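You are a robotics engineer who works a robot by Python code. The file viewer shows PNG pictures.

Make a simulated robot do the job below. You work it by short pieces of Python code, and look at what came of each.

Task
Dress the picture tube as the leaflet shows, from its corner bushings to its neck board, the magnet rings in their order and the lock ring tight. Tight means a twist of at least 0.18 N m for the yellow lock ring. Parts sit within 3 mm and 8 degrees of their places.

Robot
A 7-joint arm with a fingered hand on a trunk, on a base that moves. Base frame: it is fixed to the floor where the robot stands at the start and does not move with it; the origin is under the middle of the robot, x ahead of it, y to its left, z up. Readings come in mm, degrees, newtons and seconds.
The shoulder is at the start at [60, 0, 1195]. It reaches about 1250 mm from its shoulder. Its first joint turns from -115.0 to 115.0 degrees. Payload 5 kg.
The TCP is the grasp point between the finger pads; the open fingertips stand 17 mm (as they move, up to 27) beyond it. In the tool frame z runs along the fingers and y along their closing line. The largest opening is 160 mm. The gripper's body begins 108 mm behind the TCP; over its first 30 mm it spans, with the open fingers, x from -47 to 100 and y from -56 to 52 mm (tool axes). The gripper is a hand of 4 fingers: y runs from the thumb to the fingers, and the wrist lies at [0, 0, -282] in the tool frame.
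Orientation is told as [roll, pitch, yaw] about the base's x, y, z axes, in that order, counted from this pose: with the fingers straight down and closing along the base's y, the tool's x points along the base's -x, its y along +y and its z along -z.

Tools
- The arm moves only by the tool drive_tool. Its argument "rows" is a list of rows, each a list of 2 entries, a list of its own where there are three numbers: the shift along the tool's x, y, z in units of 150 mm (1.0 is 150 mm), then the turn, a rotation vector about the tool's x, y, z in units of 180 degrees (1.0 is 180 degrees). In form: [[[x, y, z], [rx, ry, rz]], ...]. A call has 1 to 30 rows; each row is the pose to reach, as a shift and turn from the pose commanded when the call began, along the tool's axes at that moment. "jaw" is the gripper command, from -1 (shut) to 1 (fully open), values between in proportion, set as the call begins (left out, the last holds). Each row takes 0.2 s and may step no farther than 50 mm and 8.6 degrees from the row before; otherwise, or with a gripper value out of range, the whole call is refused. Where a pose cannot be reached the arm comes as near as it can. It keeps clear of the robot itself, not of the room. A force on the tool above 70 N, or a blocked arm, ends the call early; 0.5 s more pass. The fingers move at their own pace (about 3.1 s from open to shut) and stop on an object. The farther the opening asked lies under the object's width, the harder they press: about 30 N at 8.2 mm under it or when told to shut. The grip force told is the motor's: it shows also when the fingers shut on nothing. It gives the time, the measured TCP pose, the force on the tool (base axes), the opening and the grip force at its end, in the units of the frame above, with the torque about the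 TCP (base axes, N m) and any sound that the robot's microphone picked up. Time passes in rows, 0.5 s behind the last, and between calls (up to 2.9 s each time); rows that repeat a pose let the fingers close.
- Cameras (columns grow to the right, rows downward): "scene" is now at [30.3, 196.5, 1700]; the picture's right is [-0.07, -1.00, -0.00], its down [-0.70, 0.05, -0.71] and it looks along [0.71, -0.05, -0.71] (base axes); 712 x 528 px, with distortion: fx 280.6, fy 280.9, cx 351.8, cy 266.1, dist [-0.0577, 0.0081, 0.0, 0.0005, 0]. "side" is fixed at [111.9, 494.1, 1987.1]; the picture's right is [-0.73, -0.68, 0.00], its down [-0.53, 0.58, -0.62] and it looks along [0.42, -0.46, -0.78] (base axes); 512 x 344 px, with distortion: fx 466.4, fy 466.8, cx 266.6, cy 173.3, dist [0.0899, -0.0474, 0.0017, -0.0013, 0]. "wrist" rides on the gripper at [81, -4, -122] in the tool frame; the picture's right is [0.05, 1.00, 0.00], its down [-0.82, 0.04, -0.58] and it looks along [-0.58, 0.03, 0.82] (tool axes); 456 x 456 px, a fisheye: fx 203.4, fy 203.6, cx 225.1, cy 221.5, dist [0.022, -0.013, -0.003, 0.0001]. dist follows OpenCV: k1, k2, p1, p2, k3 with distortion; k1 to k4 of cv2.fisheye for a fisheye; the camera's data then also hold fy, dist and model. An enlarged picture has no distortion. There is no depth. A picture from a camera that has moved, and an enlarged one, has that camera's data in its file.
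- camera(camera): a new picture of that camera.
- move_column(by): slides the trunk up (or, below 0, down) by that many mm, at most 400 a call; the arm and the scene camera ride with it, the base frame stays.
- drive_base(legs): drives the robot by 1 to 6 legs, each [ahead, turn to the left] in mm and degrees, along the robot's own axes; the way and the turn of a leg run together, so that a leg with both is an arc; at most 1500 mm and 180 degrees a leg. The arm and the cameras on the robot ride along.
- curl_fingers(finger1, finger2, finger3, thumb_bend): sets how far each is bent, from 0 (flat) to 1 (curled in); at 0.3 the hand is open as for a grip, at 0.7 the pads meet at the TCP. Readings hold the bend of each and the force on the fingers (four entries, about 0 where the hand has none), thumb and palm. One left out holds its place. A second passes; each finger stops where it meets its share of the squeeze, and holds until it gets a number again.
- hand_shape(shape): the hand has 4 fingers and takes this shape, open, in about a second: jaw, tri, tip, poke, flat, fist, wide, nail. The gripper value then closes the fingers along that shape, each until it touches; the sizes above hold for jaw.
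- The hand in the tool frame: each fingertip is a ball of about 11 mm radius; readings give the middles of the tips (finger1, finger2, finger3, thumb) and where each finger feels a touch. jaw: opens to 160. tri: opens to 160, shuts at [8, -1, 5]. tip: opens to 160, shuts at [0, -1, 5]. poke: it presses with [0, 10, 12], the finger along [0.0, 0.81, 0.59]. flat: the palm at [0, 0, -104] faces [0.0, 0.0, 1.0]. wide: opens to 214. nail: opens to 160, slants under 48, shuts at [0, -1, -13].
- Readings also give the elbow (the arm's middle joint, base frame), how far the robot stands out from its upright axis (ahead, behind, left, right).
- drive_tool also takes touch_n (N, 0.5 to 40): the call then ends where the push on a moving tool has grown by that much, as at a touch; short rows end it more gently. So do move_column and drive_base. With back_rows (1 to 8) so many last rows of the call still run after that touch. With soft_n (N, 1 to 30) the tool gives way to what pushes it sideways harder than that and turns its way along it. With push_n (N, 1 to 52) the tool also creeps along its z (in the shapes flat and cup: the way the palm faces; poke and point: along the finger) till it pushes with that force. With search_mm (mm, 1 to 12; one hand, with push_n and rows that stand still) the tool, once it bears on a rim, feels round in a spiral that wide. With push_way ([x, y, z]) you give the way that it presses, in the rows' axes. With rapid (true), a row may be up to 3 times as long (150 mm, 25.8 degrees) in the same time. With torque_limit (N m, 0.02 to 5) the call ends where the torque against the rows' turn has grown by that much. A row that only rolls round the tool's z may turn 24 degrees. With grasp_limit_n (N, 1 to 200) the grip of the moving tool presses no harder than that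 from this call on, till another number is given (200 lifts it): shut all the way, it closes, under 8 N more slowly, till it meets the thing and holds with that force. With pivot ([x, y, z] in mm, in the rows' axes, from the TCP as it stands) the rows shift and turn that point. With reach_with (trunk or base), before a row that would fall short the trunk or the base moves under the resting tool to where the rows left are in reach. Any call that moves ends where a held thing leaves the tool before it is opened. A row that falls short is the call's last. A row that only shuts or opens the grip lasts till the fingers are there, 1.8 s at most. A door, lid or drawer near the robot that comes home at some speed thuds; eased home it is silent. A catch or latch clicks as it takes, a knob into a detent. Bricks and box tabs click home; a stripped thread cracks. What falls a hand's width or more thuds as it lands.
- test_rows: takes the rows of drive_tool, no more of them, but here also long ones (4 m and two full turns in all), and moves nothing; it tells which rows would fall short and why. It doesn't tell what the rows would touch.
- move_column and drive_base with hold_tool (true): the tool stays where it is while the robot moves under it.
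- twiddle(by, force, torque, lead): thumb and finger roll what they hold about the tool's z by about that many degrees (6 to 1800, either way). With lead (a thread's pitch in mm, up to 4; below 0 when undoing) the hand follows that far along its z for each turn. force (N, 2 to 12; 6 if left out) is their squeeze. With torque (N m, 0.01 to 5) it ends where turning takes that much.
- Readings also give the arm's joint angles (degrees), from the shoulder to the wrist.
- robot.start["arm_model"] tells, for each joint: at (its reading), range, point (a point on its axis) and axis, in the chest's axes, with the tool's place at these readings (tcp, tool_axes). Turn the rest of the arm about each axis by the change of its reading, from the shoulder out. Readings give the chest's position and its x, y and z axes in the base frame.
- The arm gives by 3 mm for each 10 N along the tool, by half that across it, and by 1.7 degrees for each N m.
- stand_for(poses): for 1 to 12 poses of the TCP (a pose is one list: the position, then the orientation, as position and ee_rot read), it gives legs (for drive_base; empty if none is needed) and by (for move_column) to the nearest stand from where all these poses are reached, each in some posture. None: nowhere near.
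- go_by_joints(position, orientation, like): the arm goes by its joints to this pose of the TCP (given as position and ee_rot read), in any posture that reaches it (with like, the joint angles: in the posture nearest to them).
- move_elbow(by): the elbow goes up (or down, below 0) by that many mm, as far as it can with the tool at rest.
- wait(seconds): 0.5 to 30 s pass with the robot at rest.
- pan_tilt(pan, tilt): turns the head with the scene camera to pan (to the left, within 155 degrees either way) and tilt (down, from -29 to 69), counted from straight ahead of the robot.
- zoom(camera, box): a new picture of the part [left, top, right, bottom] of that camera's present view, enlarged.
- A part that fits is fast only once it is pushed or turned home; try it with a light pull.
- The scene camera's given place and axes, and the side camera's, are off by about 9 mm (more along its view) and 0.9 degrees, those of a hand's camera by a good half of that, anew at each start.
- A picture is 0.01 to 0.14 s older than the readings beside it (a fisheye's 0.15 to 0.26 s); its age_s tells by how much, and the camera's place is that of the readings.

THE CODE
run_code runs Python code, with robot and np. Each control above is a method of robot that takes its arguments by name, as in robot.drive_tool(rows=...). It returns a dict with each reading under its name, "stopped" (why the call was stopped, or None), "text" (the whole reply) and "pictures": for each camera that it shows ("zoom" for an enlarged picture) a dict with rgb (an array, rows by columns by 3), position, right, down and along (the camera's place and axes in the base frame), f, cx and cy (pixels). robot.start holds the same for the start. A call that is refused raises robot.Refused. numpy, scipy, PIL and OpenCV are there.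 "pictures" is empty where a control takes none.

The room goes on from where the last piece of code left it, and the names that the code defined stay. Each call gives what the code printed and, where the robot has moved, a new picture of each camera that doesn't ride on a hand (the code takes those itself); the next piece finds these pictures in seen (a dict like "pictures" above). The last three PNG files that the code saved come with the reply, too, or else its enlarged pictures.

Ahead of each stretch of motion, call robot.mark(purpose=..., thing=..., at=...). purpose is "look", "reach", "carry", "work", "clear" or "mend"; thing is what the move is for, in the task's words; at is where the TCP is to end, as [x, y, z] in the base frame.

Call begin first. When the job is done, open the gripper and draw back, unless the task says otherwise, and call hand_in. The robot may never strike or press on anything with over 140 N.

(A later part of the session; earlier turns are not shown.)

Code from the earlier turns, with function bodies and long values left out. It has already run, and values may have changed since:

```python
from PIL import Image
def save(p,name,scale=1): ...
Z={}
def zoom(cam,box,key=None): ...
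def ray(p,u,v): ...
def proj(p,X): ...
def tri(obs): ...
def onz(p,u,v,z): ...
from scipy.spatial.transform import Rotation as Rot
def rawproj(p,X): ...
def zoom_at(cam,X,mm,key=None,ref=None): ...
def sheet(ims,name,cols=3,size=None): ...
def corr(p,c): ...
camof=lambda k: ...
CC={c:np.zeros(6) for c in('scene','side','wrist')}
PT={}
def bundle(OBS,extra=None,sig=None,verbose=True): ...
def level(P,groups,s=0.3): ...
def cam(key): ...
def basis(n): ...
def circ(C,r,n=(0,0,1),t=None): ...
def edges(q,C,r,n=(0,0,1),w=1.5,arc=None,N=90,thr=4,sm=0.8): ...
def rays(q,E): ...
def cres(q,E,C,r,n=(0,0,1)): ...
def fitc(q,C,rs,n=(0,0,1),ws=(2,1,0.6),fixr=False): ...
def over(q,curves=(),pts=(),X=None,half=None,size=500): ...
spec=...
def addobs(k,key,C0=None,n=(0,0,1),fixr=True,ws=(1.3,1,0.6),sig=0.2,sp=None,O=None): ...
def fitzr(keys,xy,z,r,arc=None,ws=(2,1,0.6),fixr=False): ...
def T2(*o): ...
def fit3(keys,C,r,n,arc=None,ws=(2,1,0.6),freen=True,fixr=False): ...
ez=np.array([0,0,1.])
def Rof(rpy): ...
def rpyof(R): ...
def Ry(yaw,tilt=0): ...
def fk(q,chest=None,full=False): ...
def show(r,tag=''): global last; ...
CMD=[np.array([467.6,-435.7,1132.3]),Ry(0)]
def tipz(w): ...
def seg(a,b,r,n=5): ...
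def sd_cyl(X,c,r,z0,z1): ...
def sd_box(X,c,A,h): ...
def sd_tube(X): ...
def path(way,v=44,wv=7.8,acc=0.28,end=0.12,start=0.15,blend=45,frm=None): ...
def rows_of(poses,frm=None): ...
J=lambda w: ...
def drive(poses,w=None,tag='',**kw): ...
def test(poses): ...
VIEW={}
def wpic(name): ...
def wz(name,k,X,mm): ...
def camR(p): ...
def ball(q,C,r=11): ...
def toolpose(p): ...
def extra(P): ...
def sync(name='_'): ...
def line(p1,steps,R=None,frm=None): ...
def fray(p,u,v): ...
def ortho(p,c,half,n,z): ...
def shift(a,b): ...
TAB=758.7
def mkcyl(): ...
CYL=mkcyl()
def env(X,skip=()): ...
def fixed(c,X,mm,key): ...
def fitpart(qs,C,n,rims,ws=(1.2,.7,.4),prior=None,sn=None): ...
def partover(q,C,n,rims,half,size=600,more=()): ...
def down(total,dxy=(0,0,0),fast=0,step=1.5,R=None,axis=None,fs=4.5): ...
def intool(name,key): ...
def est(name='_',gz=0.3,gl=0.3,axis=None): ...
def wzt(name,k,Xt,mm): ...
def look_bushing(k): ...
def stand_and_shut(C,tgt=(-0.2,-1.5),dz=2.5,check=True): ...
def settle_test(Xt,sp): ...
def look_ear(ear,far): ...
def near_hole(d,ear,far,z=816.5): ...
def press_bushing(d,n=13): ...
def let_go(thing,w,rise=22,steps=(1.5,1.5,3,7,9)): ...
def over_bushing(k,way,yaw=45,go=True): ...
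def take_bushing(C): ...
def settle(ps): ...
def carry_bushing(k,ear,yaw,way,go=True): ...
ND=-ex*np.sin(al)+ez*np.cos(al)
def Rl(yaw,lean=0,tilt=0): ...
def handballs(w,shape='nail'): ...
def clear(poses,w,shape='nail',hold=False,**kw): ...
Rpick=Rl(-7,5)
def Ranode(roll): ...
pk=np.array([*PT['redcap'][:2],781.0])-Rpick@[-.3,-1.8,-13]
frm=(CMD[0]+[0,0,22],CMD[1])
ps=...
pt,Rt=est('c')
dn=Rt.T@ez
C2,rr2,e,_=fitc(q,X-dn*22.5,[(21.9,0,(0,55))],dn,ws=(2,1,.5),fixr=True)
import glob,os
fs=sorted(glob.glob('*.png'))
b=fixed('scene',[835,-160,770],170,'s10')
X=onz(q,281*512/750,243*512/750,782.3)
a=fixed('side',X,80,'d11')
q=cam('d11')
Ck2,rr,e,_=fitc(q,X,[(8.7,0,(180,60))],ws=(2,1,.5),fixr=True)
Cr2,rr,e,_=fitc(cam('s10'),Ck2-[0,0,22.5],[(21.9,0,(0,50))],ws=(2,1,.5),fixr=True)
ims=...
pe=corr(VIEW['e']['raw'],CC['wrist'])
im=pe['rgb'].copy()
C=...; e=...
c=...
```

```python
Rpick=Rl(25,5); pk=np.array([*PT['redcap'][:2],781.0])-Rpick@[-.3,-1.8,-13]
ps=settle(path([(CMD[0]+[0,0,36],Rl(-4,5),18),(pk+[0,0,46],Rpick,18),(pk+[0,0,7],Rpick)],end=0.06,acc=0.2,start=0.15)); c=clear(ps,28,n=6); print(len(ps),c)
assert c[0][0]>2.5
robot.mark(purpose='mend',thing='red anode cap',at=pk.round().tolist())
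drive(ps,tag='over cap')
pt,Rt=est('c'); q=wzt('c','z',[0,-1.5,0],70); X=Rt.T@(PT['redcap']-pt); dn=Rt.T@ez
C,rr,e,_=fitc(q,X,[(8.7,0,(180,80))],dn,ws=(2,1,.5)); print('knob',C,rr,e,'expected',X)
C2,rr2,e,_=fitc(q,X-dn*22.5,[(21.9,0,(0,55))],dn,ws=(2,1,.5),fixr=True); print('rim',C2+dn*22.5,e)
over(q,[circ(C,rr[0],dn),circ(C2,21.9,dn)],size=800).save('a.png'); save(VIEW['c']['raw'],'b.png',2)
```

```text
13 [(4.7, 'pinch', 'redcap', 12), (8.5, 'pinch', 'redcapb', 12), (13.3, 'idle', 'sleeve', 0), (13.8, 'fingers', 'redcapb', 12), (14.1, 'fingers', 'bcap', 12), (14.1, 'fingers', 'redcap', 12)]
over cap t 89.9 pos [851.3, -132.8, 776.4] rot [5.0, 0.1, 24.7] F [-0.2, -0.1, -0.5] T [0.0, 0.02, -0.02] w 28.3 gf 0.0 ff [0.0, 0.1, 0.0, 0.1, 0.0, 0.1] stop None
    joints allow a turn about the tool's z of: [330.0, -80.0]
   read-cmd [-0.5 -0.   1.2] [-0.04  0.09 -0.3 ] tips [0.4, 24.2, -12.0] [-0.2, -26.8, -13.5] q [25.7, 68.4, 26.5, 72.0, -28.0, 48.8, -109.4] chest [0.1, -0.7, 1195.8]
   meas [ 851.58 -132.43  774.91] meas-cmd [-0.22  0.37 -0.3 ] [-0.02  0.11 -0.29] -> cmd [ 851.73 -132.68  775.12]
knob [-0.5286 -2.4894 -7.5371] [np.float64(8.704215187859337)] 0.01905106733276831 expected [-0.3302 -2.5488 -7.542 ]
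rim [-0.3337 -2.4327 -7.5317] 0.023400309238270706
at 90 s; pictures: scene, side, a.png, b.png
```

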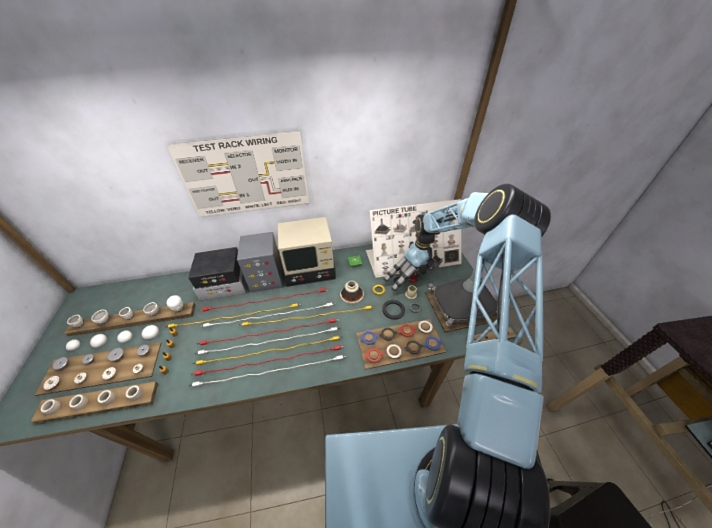

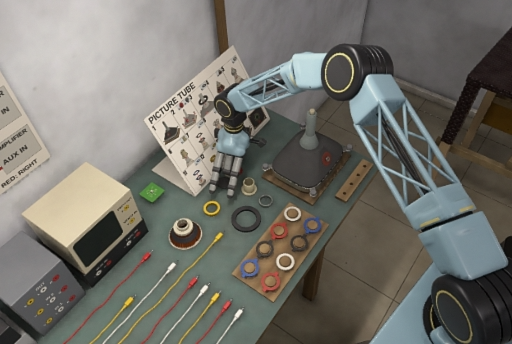

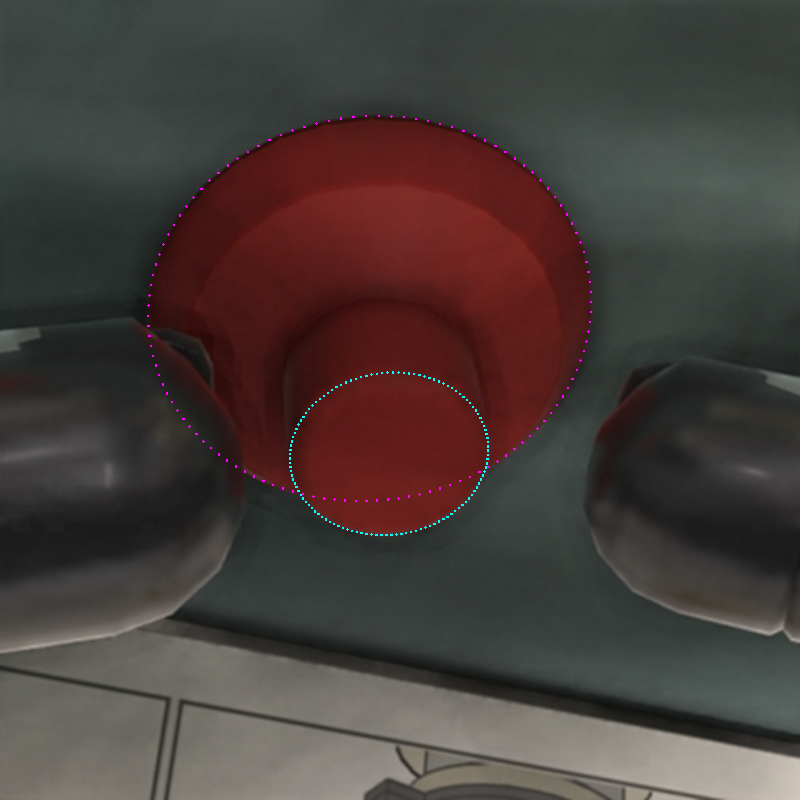

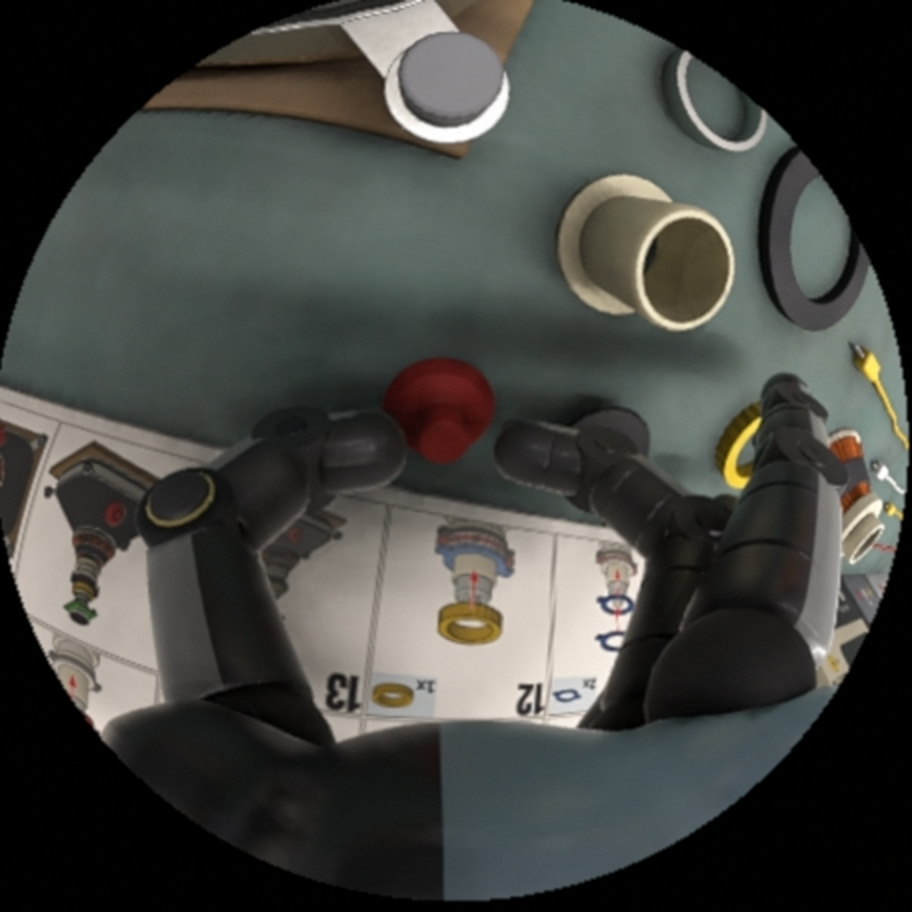

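```python
L=[zoom('wrist',b) for b in([200,250,280,360],[15,215,95,320],[130,240,200,360],[280,255,340,355])]
sheet([Image.fromarray(p['rgb']).rotate(180) for p in L],'c.png',2,700)
p=CMD[0]+CMD[1]@[0,-0.4,0]+[0,0,-7.0]
drive([(p+[0,0,3],CMD[1]),(p+[0,0,0.5],CMD[1]),(p,CMD[1])],tag='down')
drive([(p,CMD[1])]*3,w=0,tag='shut',grasp_limit_n=7); print(last['fingertips'])
pt,Rt=est('c'); q=wzt('c','z',[0,-1.5,-3],70); X=Rt.T@(PT['redcap']-pt); dn=Rt.T@ez
C,rr,e,_=fitc(q,X,[(8.7,0,(180,45))],dn,ws=(2,1,.5),fixr=True); print('knob',C,rr,e,'expected',X)
C2,rr2,e,_=fitc(q,X-dn*22.5,[(21.9,0,(0,55))],dn,ws=(2,1,.5),fixr=True); print('rim',C2+dn*22.5,e)
over(q,[circ(C,rr[0],dn),circ(C2,21.9,dn)],size=800).save('a.png')
```

```text
down t 90.7 pos [851.8, -133.3, 768.4] rot [5.0, 0.1, 24.7] F [-0.4, -0.1, 0.4] T [-0.02, 0.02, 0.01] w 28.3 gf 0.1 ff [0.1, 0.1, 0.0, 0.0, 0.0, 0.0] stop None
    joints allow a turn about the tool's z of: [330.0, -80.0]
   read-cmd [-0.1 -0.3  0.3] [-0.04  0.07 -0.24] tips [0.4, 24.2, -12.0] [-0.2, -26.8, -13.5] q [25.6, 69.1, 26.3, 71.6, -28.1, 48.5, -109.4] chest [0.3, -0.8, 1195.8]
shut t 92.4 pos [851.9, -132.6, 768.6] rot [4.9, 0.1, 24.7] F [-1.4, -0.2, 1.8] T [-0.01, 0.04, -0.01] w 14.1 gf 6.9 ff [0.2, 3.6, 0.0, 0.0, 4.1, 0.1] stop None
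    mean force: [0.28, -0.43, 1.64]
    touch: [-, [0.2, 11.7, -11.6], -, [-1.5, -6.1, -4.9]]
    joints allow a turn about the tool's z of: [330.0, -80.0]
   read-cmd [-0.   0.4  0.5] [-0.13  0.03 -0.24] tips [-0.3, 19.5, -10.5] [0.6, -17.1, -13.7] q [25.6, 69.0, 26.3, 71.6, -28.1, 48.6, -109.4] chest [0.1, -0.7, 1195.8]
[[30.4, 122.8, -14.1], [-0.3, 19.5, -10.5], [-29.7, 123.1, -14.4], [0.6, -17.1, -13.7]]
   meas [ 852.58 -132.99  767.71] meas-cmd [ 0.88  0.11 -0.9 ] [-0.07  0.01 -0.23] -> cmd [ 852.17 -133.01  767.81]
knob [  0.4001   3.2748 -14.0396] [8.7] 0.023601892027768124 expected [  0.0291  -1.2679 -14.4362]
rim [  0.2177   3.4357 -14.0257] 0.027379790179677767
at 92 s; pictures: scene, side, c.png, a.png
```

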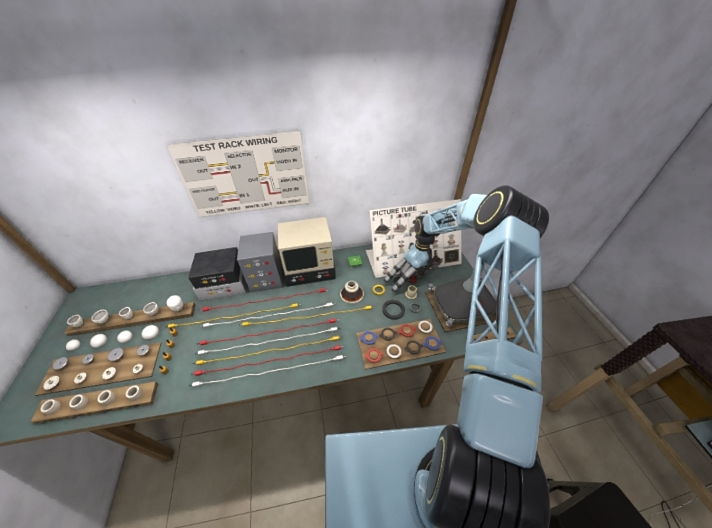

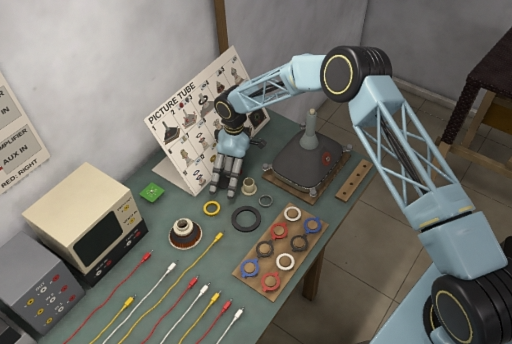

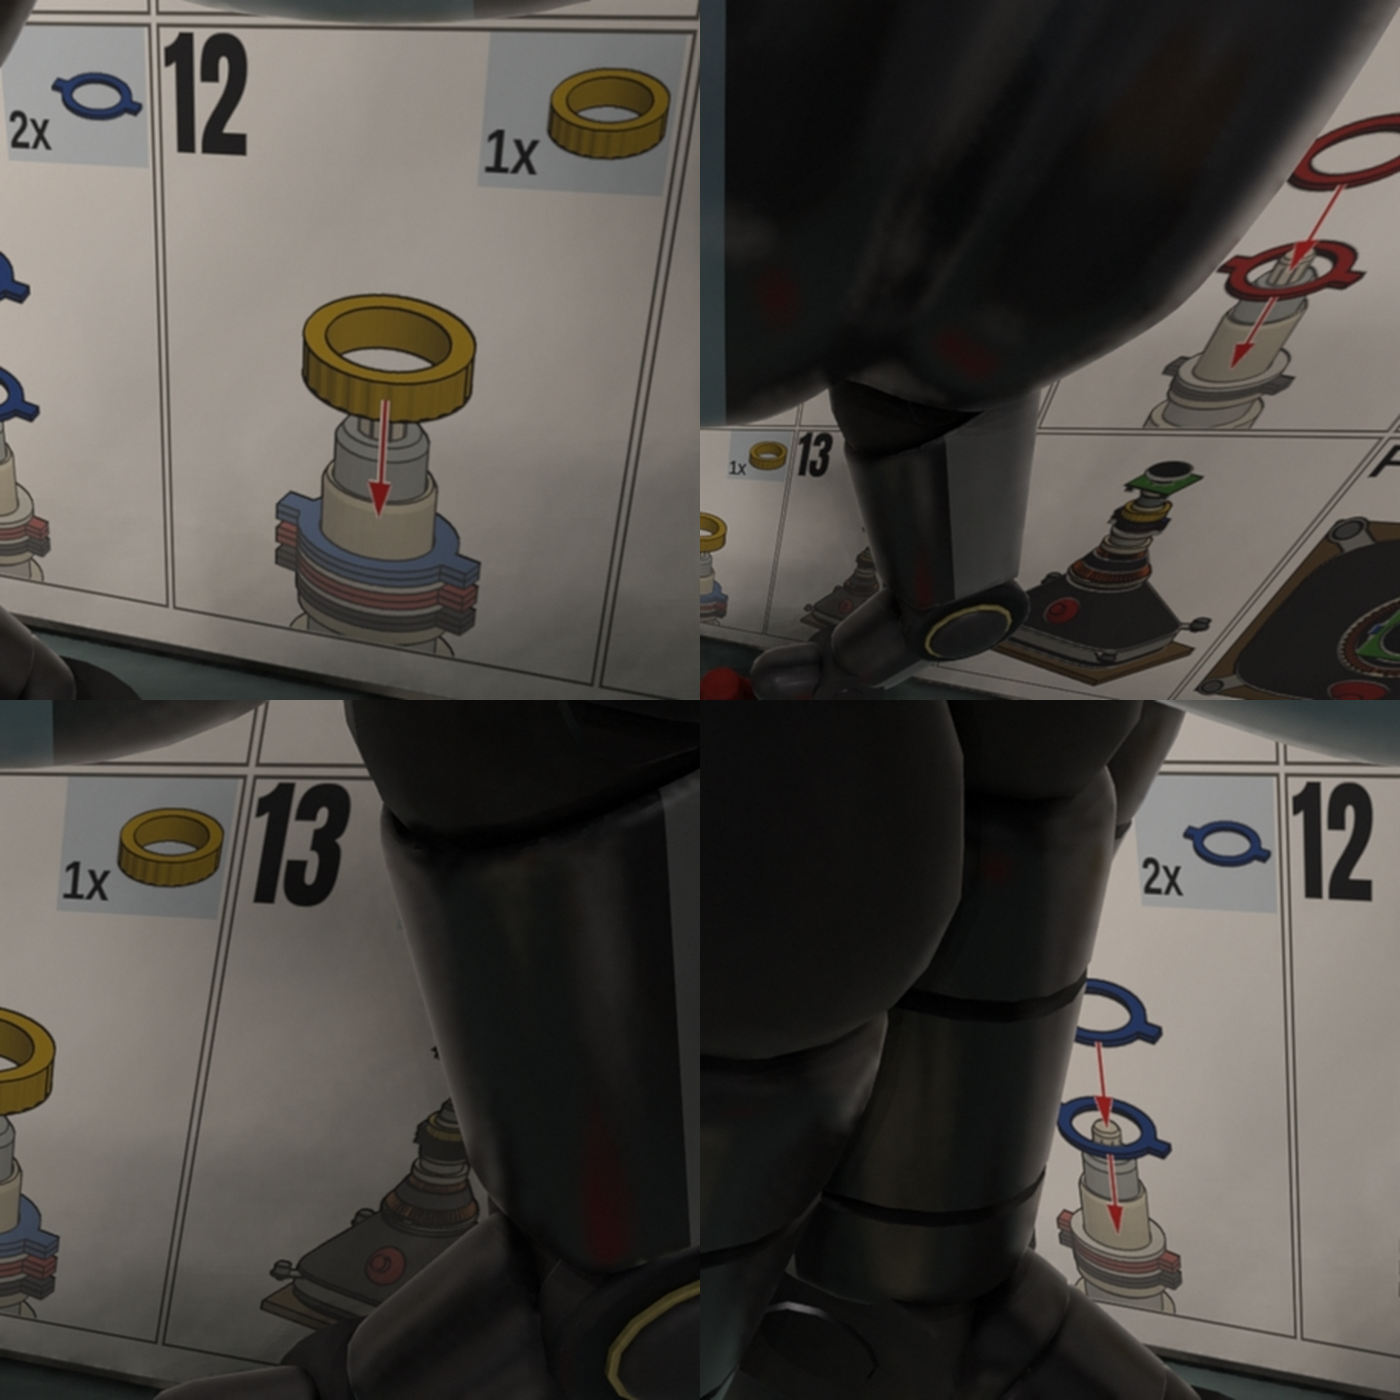

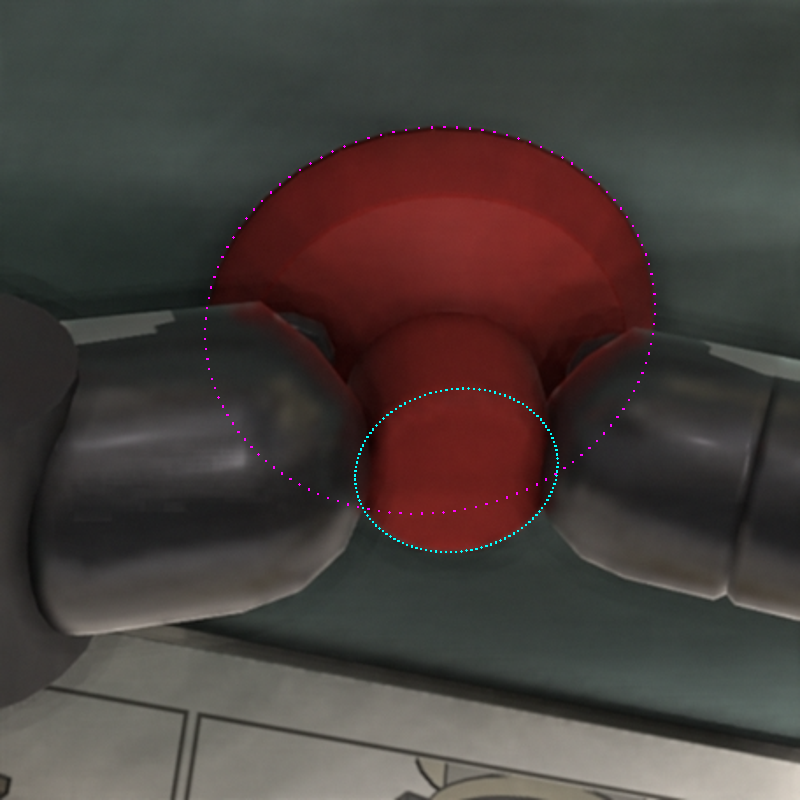

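```python
ncap=np.array([0,.0872,-.9962]); rimT=np.array([0.3,3.3,-14])-22.5*ncap
Ra=Ranode(20); pre=PT['disc']+ND*24-Ra@rimT
HC=[(*(rimT+ncap*4+[15*np.cos(t),15*np.sin(t),0]),6) for t in np.arange(0,6.28,.6)]+[(0.3,3,-8,9)]
ps=line(CMD[0]+[0,0,20],[4,7,9])
ps+=settle(path([(ps[-1][0]+[-10,0,80],Rl(24,5),40),(np.array([690,-140,915.]),Rl(15,5,15),70),(np.array([560,-225,925.]),None,60),(pre+ND*45,Ra,30),(pre,Ra)],start=0.3,frm=ps[-1],end=0.06,acc=0.25))
print(len(ps),clear(ps[3:],16,skip=['redcap'],held=HC,n=6)); test(ps)
print([rpyof(R).round(0).tolist() for p,R in ps[3::2]])
```

```text
25 [(20.3, 'idle', 'bcap', 0), (21.3, 'held', 'tube', 21), (21.3, 'idle', 'sleeve', 0), (29.1, 'held', 'bcap', 0), (30.5, 'held', 'table', 0), (33.0, 'pinch', 'tube', 21)]
every row is in reach
fingertips at the last pose, as now bent (base frame): [[561.0, -200.0, 891.0], [582.0, -305.0, 879.0], [592.0, -217.0, 939.0], [580.0, -340.0, 868.0]]
[[5.0, 0.0, 25.0], [5.0, 0.0, 24.0], [5.0, 8.0, 19.0], [5.0, 12.0, 14.0], [7.0, -2.0, 9.0], [10.0, -16.0, 3.0], [14.0, -30.0, -4.0], [22.0, -43.0, -14.0], [35.0, -54.0, -28.0], [35.0, -54.0, -28.0], [35.0, -54.0, -28.0]]
at 92 s; pictures: scene, side
```

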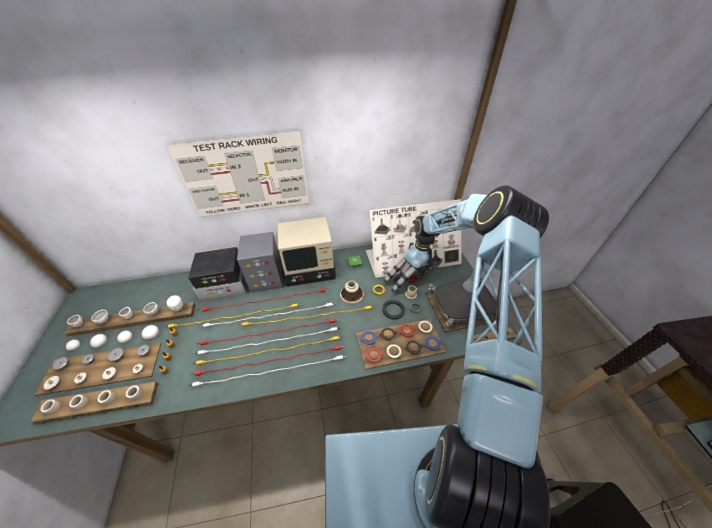

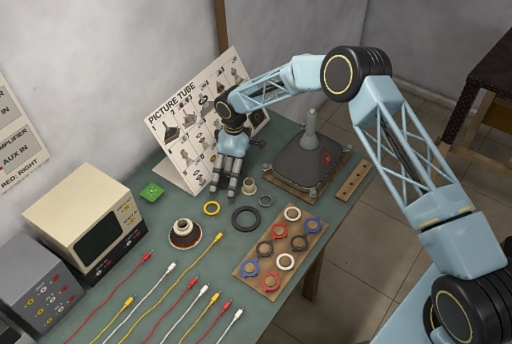

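```python
ps=line(CMD[0]+[0,0,20],[4,7,9])
ps+=settle(path([(ps[-1][0]+[-10,0,80],Rl(24,5,-3),40),(np.array([690,-140,915.]),None,70),(np.array([560,-225,925.]),None,60),(pre+ND*45,Ra,30),(pre,Ra)],start=0.3,frm=ps[-1],end=0.06,acc=0.25))
c=clear(ps[3:],16,skip=['redcap'],held=HC,n=6); print(len(ps),c); assert c[0][0]>10
robot.mark(purpose='carry',thing='red anode cap',at=(pre-ND*24).round().tolist())
drive(ps,tag='at anode'); CYL.pop('redcap'); CYL.pop('redcapb')
pt,Rt=est('a'); q=wzt('a','z',[0,0,12],90); save(VIEW['a']['raw'],'b.png',2)
over(q,[circ(rimT+22.5*ncap,8.7,ncap),circ(rimT,21.9,ncap),circ(Rt.T@(PT['disc']-pt),21.85,Rt.T@ND)],size=800).save('a.png')
a=fixed('side',PT['disc']+ND*20,110,'d13'); b=fixed('scene',PT['disc']+ND*20,110,'s13'); sheet([a,b],'c.png',2,750)
```

```text
21 [(20.1, 'idle', 'bcap', 0), (20.9, 'idle', 'sleeve', 0), (21.3, 'held', 'tube', 17), (28.8, 'held', 'bcap', 0), (30.0, 'held', 'table', 0), (32.6, 'idle', 'table', 0)]
at anode t 97.0 pos [591.2, -321.8, 867.6] rot [35.1, -53.6, -28.0] F [-0.7, -0.8, -0.3] T [0.0, 0.02, 0.02] w 13.1 gf 7.0 ff [0.0, 4.5, 0.1, 0.0, 4.6, 0.0] stop None
    touch: [-, [0.2, 9.6, -12.1], -, [-1.6, -7.0, -13.6]]
    joints allow a turn about the tool's z of: [120.0, -100.0]
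   read-cmd [-1.3 -0.2  1. ] [ 0.21  0.31 -0.09] tips [-0.4, 17.5, -12.7] [0.6, -17.1, -13.7] q [90.1, 65.4, 41.5, 126.0, -66.1, -26.0, -87.2] chest [-1.0, -0.2, 1193.0]
   meas [ 591.43 -322.67  866.09] meas-cmd [-1.08 -1.03 -0.55] [ 0.21  0.26 -0.06] -> cmd [ 592.18 -321.94  866.47]
at 97 s; pictures: scene, side, b.png, a.png, c.png
```

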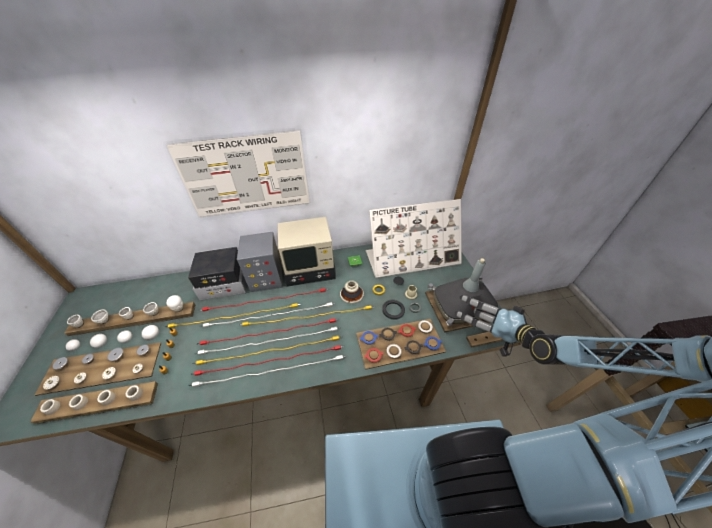

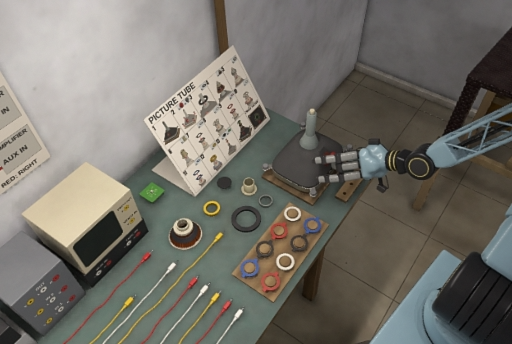

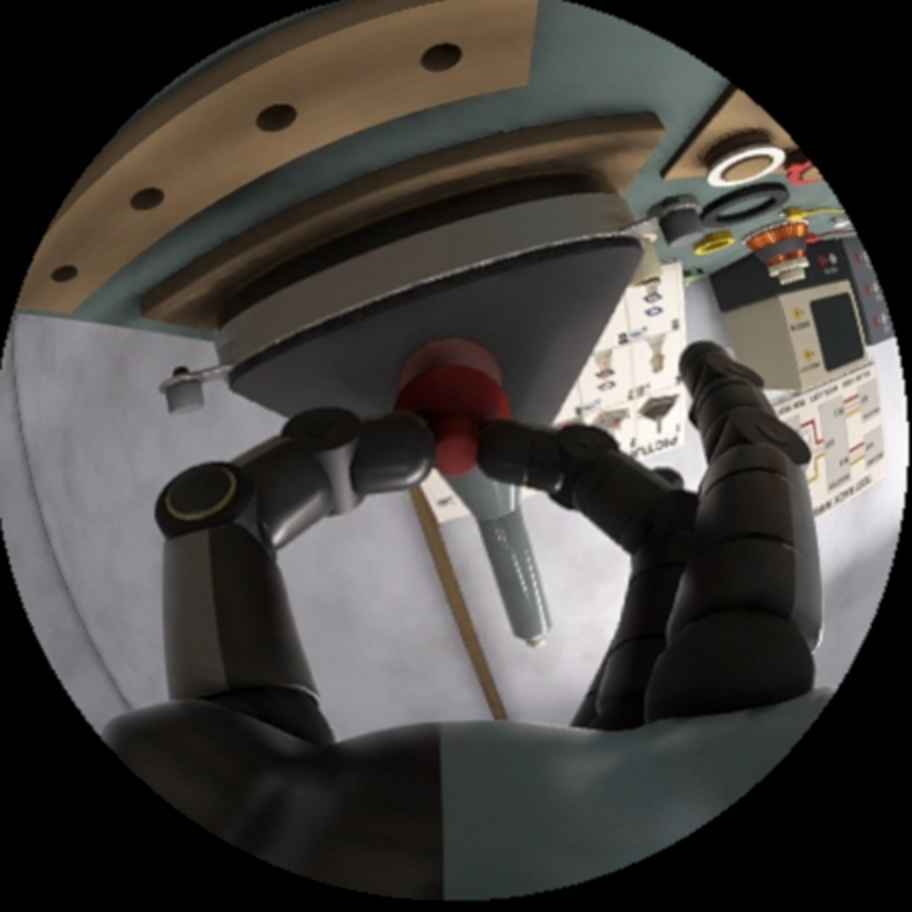

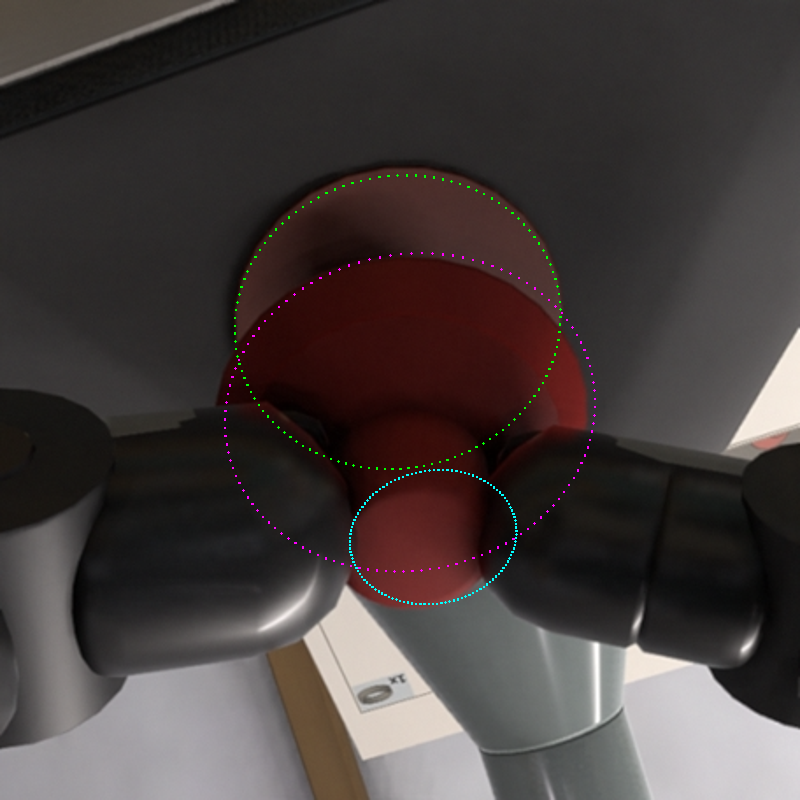

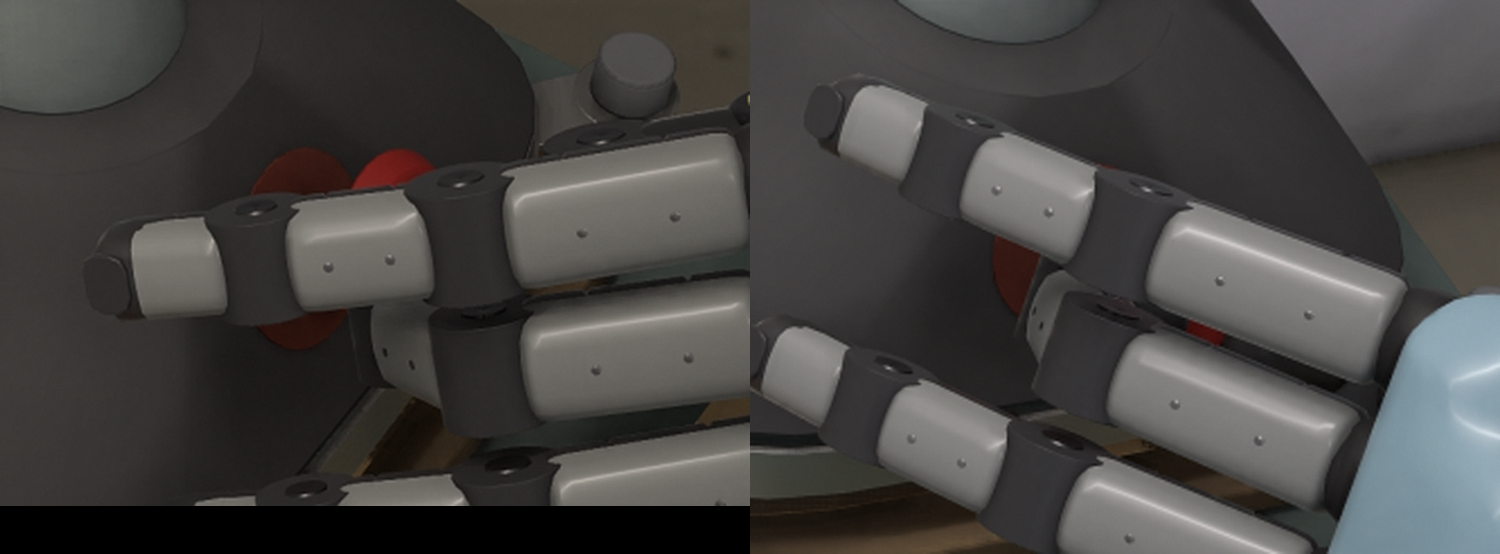

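```python
CAPR=[(21.9,0,(0,85)),(8.7,22.5,(180,40)),(8.95,10.5,(0,45))]
q0=intool('c','wc_z'); print('at the pick',fitpart([q0],rimT,ncap,CAPR,ws=(1,.6,.4)))
q=wzt('a','z',[0,0,5],70); qq=dict(q); qq['rgb']=np.clip(q['rgb'].astype(float)*2,0,255).astype(np.uint8)
Cc,nc,e=fitpart([qq],rimT+[0,-.9,0],[0,.03,-1],CAPR,ws=(1.2,.7,.4),prior=(rimT,np.array([3,3,.7]),np.eye(3))); print('cap',Cc,nc,e)
nT=Rt.T@ND; Xd=Rt.T@(PT['disc']-pt)
q2=wzt('a','d',Xd,65); Cd2,rr,e,_=fitc(q2,Xd+[1,0,0],[(21.85,0,(0,85))],nT,ws=(1.5,.8,.4)); print('disc',Cd2,rr,e,'expected',Xd,nT)
print(fitpart([q2],Cd2,nT,[(21.85,0,(0,85))],ws=(.6,.4),sn=0.1))
sheet([partover(qq,Cc,nc,CAPR,32,750),over(q2,[circ(Cd2,rr[0],nT)],size=750)],'a.png',2)
```

```text
at the pick (array([-0.0201,  1.5007,  8.5005]), array([ 0.0211,  0.0808, -0.9965]), 0.02275424905994347)
cap [0.1358 0.1244 9.0027] [-0.0702  0.0631 -0.9955] 0.04290417490306035
disc [ 0.6763  0.0694 32.8908] [np.float64(21.77422836116138)] 0.037128162969082786 expected [-0.2745 -0.0341 32.8819] [ 0.0035  0.0876 -0.9962]
(array([ 0.3813,  0.0883, 33.4856]), array([ 0.0035,  0.0876, -0.9962]), 0.029660885696205924)
at 97 s; pictures: a.png
```

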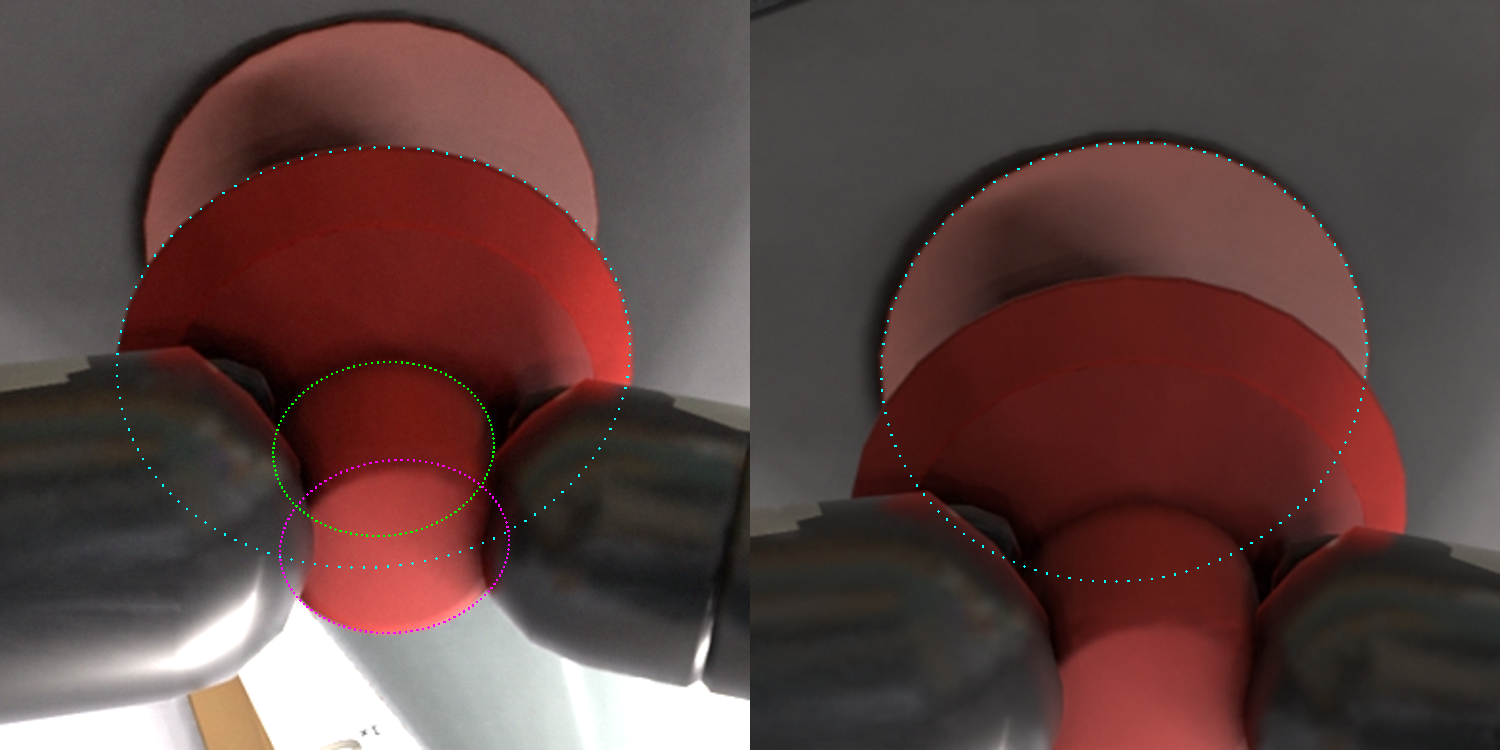

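```python
def aligned(Cp,npart,Ct,ntarget,gap,k=1.0):
    """tool pose that puts the part's point Cp (axis npart) gap mm out on the target's axis; all given in the tool frame"""
    npart=np.array(npart)/np.linalg.norm(npart); w=np.cross(npart,ntarget)*k; dR=Rot.from_rotvec(w).as_matrix()
    return CMD[0]+CMD[1]@(np.array(Ct)+np.array(ntarget)*gap-dR@np.array(Cp)),CMD[1]@dR
p,R=aligned(Cc,nc,[0.5,0.08,33.2],nT,8,0.7)
ps=line(p,[4,6,4,1.5,.3,.05],R); drive(ps,tag='near')
pt,Rt=est('a'); q=wzt('a','z',[0,0,7],70); qq=dict(q); qq['rgb']=np.clip(q['rgb'].astype(float)*2,0,255).astype(np.uint8)
Cc,nc,e=fitpart([qq],Cc,nc,CAPR,ws=(.8,.5,.4),prior=(Cc,np.array([3,3,.3]),np.eye(3))); print('cap',Cc,nc,e)
nT=Rt.T@ND; Xd=Rt.T@(PT['disc']-pt); Cd2,rr,e,_=fitc(qq,Cc-nT*8,[(21.8,0,(0,50))],nT,ws=(1.2,.6,.4),fixr=True); print('disc',Cd2,e,'expected',Xd,nT,'lateral',Cd2+nT*8-Cc)
partover(qq,Cc,nc,CAPR,32,800,more=[circ(Cd2,21.8,nT)]).save('a.png')
```

```text
near t 98.3 pos [606.0, -318.2, 858.5] rot [36.5, -56.6, -30.7] F [-0.7, -0.6, 0.7] T [-0.01, 0.02, 0.03] w 13.1 gf 7.2 ff [0.0, 4.7, 0.0, 0.0, 4.8, 0.1] stop None
    touch: [-, [-0.2, 9.8, -11.4], -, [-1.2, -6.6, -12.4]]
    joints allow a turn about the tool's z of: [120.0, -150.0]
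   read-cmd [ 0.4 -0.5  0.3] [ 0.04 -0.21  0.04] tips [-0.4, 17.5, -12.7] [0.6, -17.1, -13.7] q [88.1, 67.5, 40.1, 125.7, -61.1, -30.8, -93.4] chest [-0.6, -1.0, 1195.4]
   meas [ 605.52 -318.87  856.97] meas-cmd [-0.04 -1.14 -1.26] [ 0.07 -0.19  0.1 ] -> cmd [ 605.55 -318.07  857.85]
cap [0.3702 0.0858 8.2908] [-0.0546  0.0585 -0.9968] 0.05213757379042745
disc [ 0.7537 -1.2783 16.2023] 0.03809298571798428 expected [-0.4058 -0.0438 16.1711] [-0.0526  0.074  -0.9959] lateral [-0.0373 -0.7718 -0.0554]
at 98 s; pictures: scene, side, a.png
```

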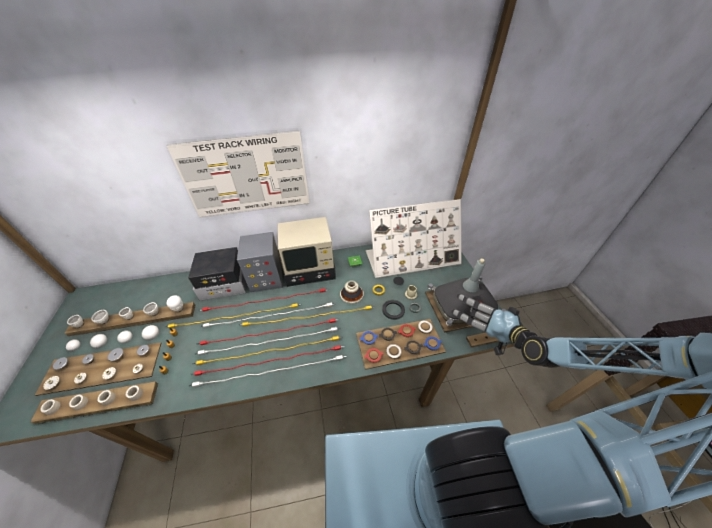

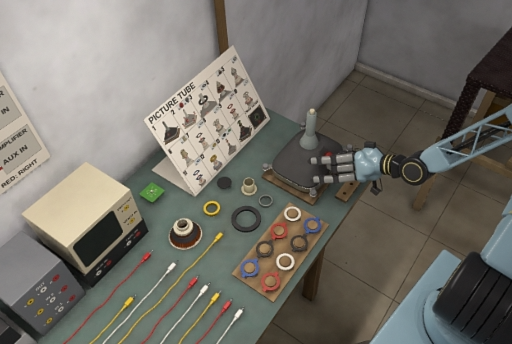

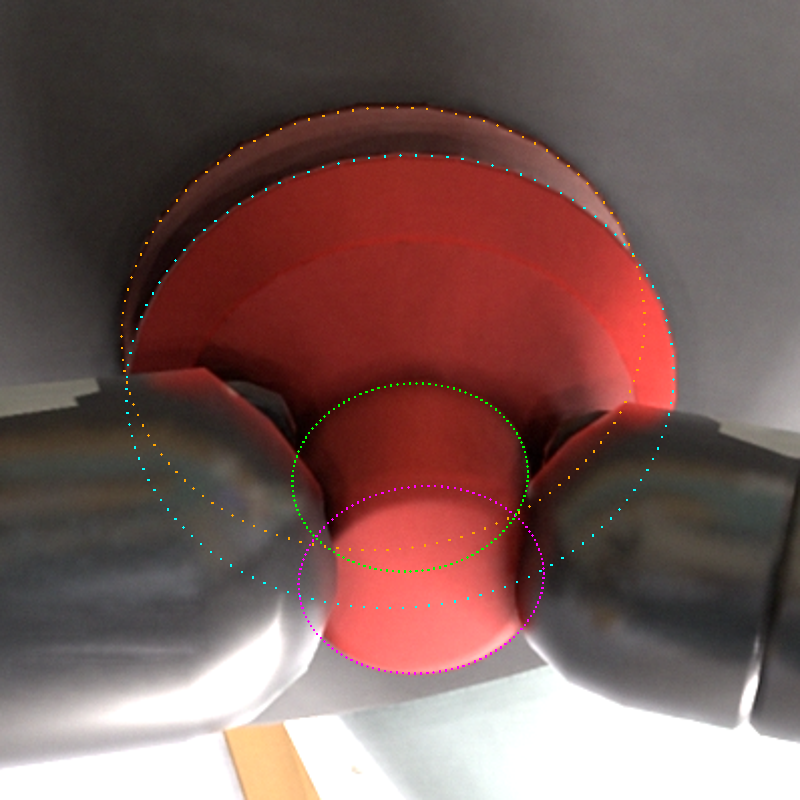

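```python
robot.mark(purpose='work',thing='red anode cap',at=(CMD[0]-ND*8).round().tolist())
p=CMD[0]+CMD[1]@[0,-0.7,0]
drive([(p-ND*1,CMD[1]),(p-ND*2.5,CMD[1])],tag='mouth',grasp_limit_n=10)
way=(CMD[1].T@-ND).tolist()
r=drive([(CMD[0]-ND*0.5,CMD[1])]*13,tag='press',push_n=10,push_way=way)
def look_cap():
    global Cc,nc
    pt,Rt=est('a',gz=1,axis=ND); q=wzt('a','z',[0,0,5],70); qq=dict(q); qq['rgb']=np.clip(q['rgb'].astype(float)*2,0,255).astype(np.uint8)
    Cc,nc,e=fitpart([qq],Cc,nc,CAPR,ws=(1.5,.8,.4),prior=(Cc,np.array([3,3,1.5]),np.eye(3))); Xd=Rt.T@(PT['disc']-pt); print('cap',Cc,nc,e,'disc expected',Xd,'F tool',Rt.T@last['ft_force'])
    partover(qq,Cc,nc,CAPR,32,800).save('a.png')
look_cap()
```

```text
mouth t 99.1 pos [607.2, -316.8, 857.9] rot [36.5, -56.6, -30.7] F [0.3, 0.4, 0.2] T [-0.02, -0.01, 0.0] w 12.2 gf 10.1 ff [0.0, 7.9, 0.1, 0.1, 7.9, 0.0] stop None
    touch: [-, [0.4, 9.6, -11.4], -, [-1.0, -7.3, -11.0]]
    joints allow a turn about the tool's z of: [120.0, -150.0]
   read-cmd [-0.5  1.6  1.6] [ 0.03 -0.17  0.02] tips [-0.4, 17.5, -12.7] [0.6, -17.1, -13.7] q [87.9, 67.7, 40.1, 125.5, -61.0, -30.8, -93.4] chest [-0.5, -0.7, 1195.4]
press t 101.9 pos [615.6, -317.3, 854.4] rot [36.4, -56.5, -30.6] F [-8.0, -1.1, 5.9] T [-0.03, 0.06, -0.01] w 14.2 gf 9.9 ff [0.1, 13.7, 0.1, 0.1, 16.1, 0.0] stop None
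    mean force: [-5.98, -0.21, 4.89]
    touch: [-, [-0.5, 11.5, -10.7], -, [1.3, -5.5, -7.8]]
    joints allow a turn about the tool's z of: [150.0, -150.0]
    heard: snap
   read-cmd [ 7.5  1.1 -1.7] [ 0.03 -0.06  0.03] tips [0.3, 17.6, -12.9] [0.3, -16.2, -15.5] q [86.8, 68.1, 39.8, 124.6, -60.2, -31.0, -93.7] chest [0.2, 0.0, 1195.2]
   meas [ 614.13 -318.25  852.65] meas-cmd [ 8.51  0.55 -4.99] [ 0.08 -0.06  0.04] -> cmd [ 616.56 -317.42  851.08]
cap [0.9394 0.8727 6.8259] [-0.0953  0.0663 -0.9932] 0.08115367222252481 disc expected [-0.4486  1.2892  6.4481] F tool [-1.4296  1.0353 -9.844 ]
at 102 s; pictures: scene, side, a.png
```

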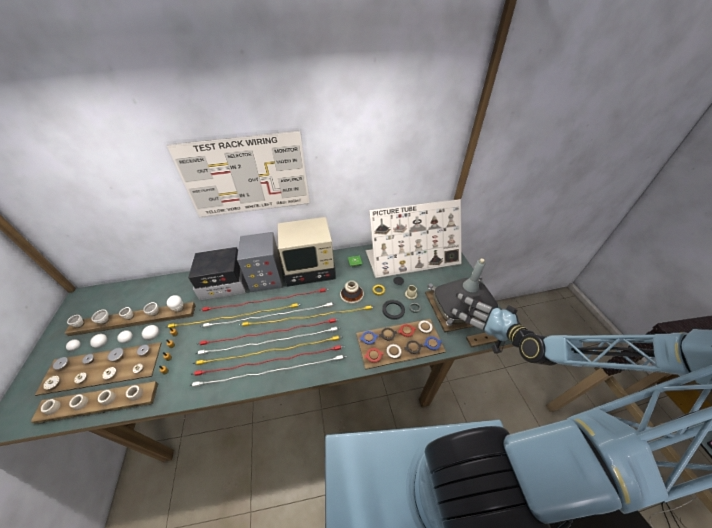

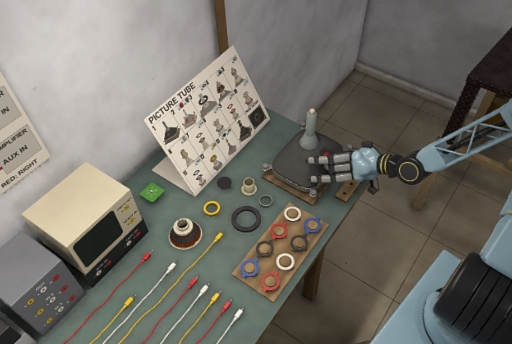

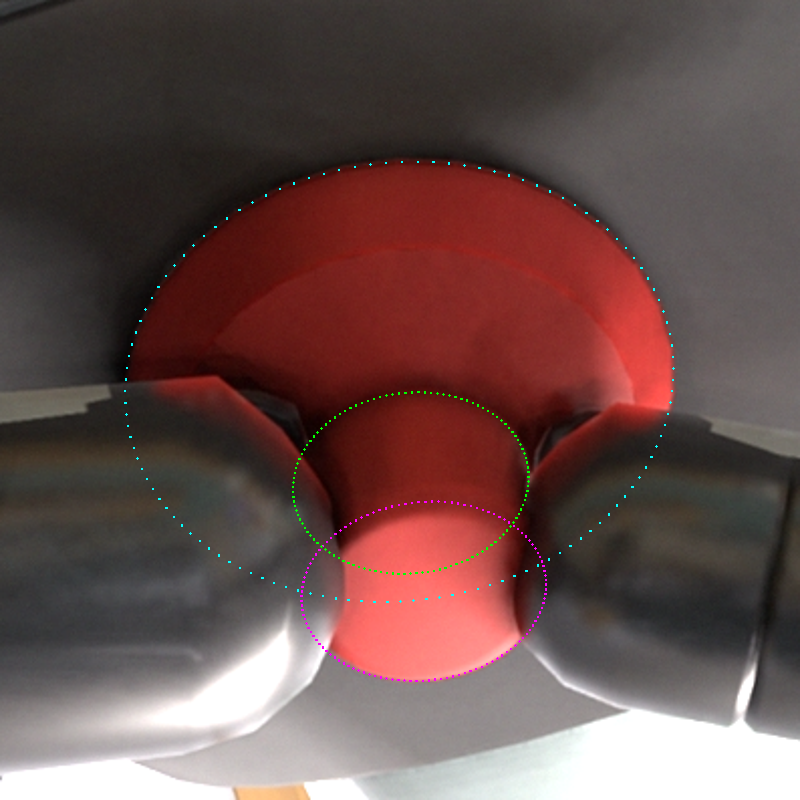

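```python
capC=PT['disc']+ND*12
_env2=env
def env(X,skip=()):
    D=_env2(X,skip)
    if 'anode' not in skip: D['anode']=np.minimum(np.linalg.norm(X-(PT['disc']+ND*15),axis=1)-11,np.linalg.norm(X-(PT['disc']-ND*8),axis=1)-23)
    return D
for y in range(-130,75,10):
    R=Ry(y); p=np.array([*PT['rubber'][:2],TAB+17])-R@[0,-1.5,0]
    print(y,clear((p,R),104,shape='tip',skip=['rubber','table'],n=2),clear((p,R),92,shape='tip',hold=True,skip=['rubber','table'],n=1))
```

```text
-130 [(-16.7, 'idle', 'sleeve', 0), (4.1, 'idle', 'bcap', 0)] [(-20.5, 'idle', 'sleeve', 0)]
-120 [(-15.7, 'idle', 'sleeve', 0), (0.9, 'idle', 'bcap', 0)] [(-19.6, 'idle', 'sleeve', 0)]
-110 [(0.5, 'idle', 'sleeve', 0), (8.6, 'idle', 'bcap', 0)] [(-4.7, 'idle', 'sleeveb', 0)]
-100 [(2.3, 'idle', 'bcap', 0), (4.8, 'pinch', 'ringboard', 0)] [(-3.7, 'idle', 'yellow', 0)]
-90 [(1.5, 'idle', 'bcap', 0), (2.5, 'pinch', 'ringboard', 0)] [(-11.3, 'idle', 'yellow', 0)]
-80 [(2.1, 'pinch', 'ringboard', 0), (2.7, 'idle', 'yellow', 0)] [(-11.3, 'idle', 'yellow', 0)]
-70 [(2.7, 'idle', 'yellow', 0), (3.4, 'pinch', 'ringboard', 0)] [(-8.6, 'idle', 'yellow', 0)]
-60 [(2.7, 'idle', 'yellow', 0), (6.5, 'pinch', 'ringboard', 0)] [(-11.3, 'idle', 'yellow', 0)]
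-50 [(2.7, 'idle', 'yellow', 0), (6.6, 'idle', 'yokeb', 0)] [(-11.3, 'idle', 'yellow', 0)]
-40 [(2.8, 'idle', 'yellow', 0), (5.9, 'idle', 'yokeb', 0)] [(-11.3, 'idle', 'yellow', 0)]
-30 [(7.0, 'idle', 'plug2', 0), (11.0, 'fingers', 'plug', 0)] [(-10.3, 'idle', 'plug', 0)]
-20 [(1.7, 'pinch', 'clamp', 0), (3.4, 'fingers', 'clamp', 0)] [(-10.3, 'idle', 'plug', 0)]
-10 [(-6.0, 'pinch', 'clamp', 0), (-0.3, 'fingers', 'clamp', 0)] [(-1.3, 'idle', 'plug2', 0)]
0 [(-8.9, 'pinch', 'clamp', 0), (-0.3, 'fingers', 'clamp', 0)] [(-9.9, 'idle', 'plug', 0)]
10 [(-5.3, 'pinch', 'clamp', 0), (-0.2, 'fingers', 'clamp', 0)] [(-10.3, 'idle', 'plug', 0)]
20 [(2.8, 'pinch', 'clamp', 0), (4.2, 'fingers', 'clamp', 0)] [(-6.6, 'idle', 'plug', 0)]
30 [(7.9, 'idle', 'ringboard', 0), (9.5, 'fingers', 'sleeve', 0)] [(1.6, 'idle', 'ringboard', 0)]
40 [(-0.3, 'idle', 'black1', 0), (5.0, 'idle', 'black1tab1', 0)] [(-6.3, 'idle', 'ringboard', 0)]
50 [(-5.5, 'idle', 'black1', 0), (3.7, 'idle', 'black1tab1', 0)] [(-13.5, 'idle', 'black1', 0)]
60 [(-5.5, 'idle', 'black1', 0), (5.7, 'idle', 'black1tab-1', 0)] [(-13.5, 'idle', 'black1', 0)]
70 [(-4.5, 'idle', 'black1tab-1', 0), (-4.4, 'idle', 'black1', 0)] [(-13.5, 'idle', 'black1tab-1', 0)]
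at 102 s; pictures: none, as the robot has not moved
```

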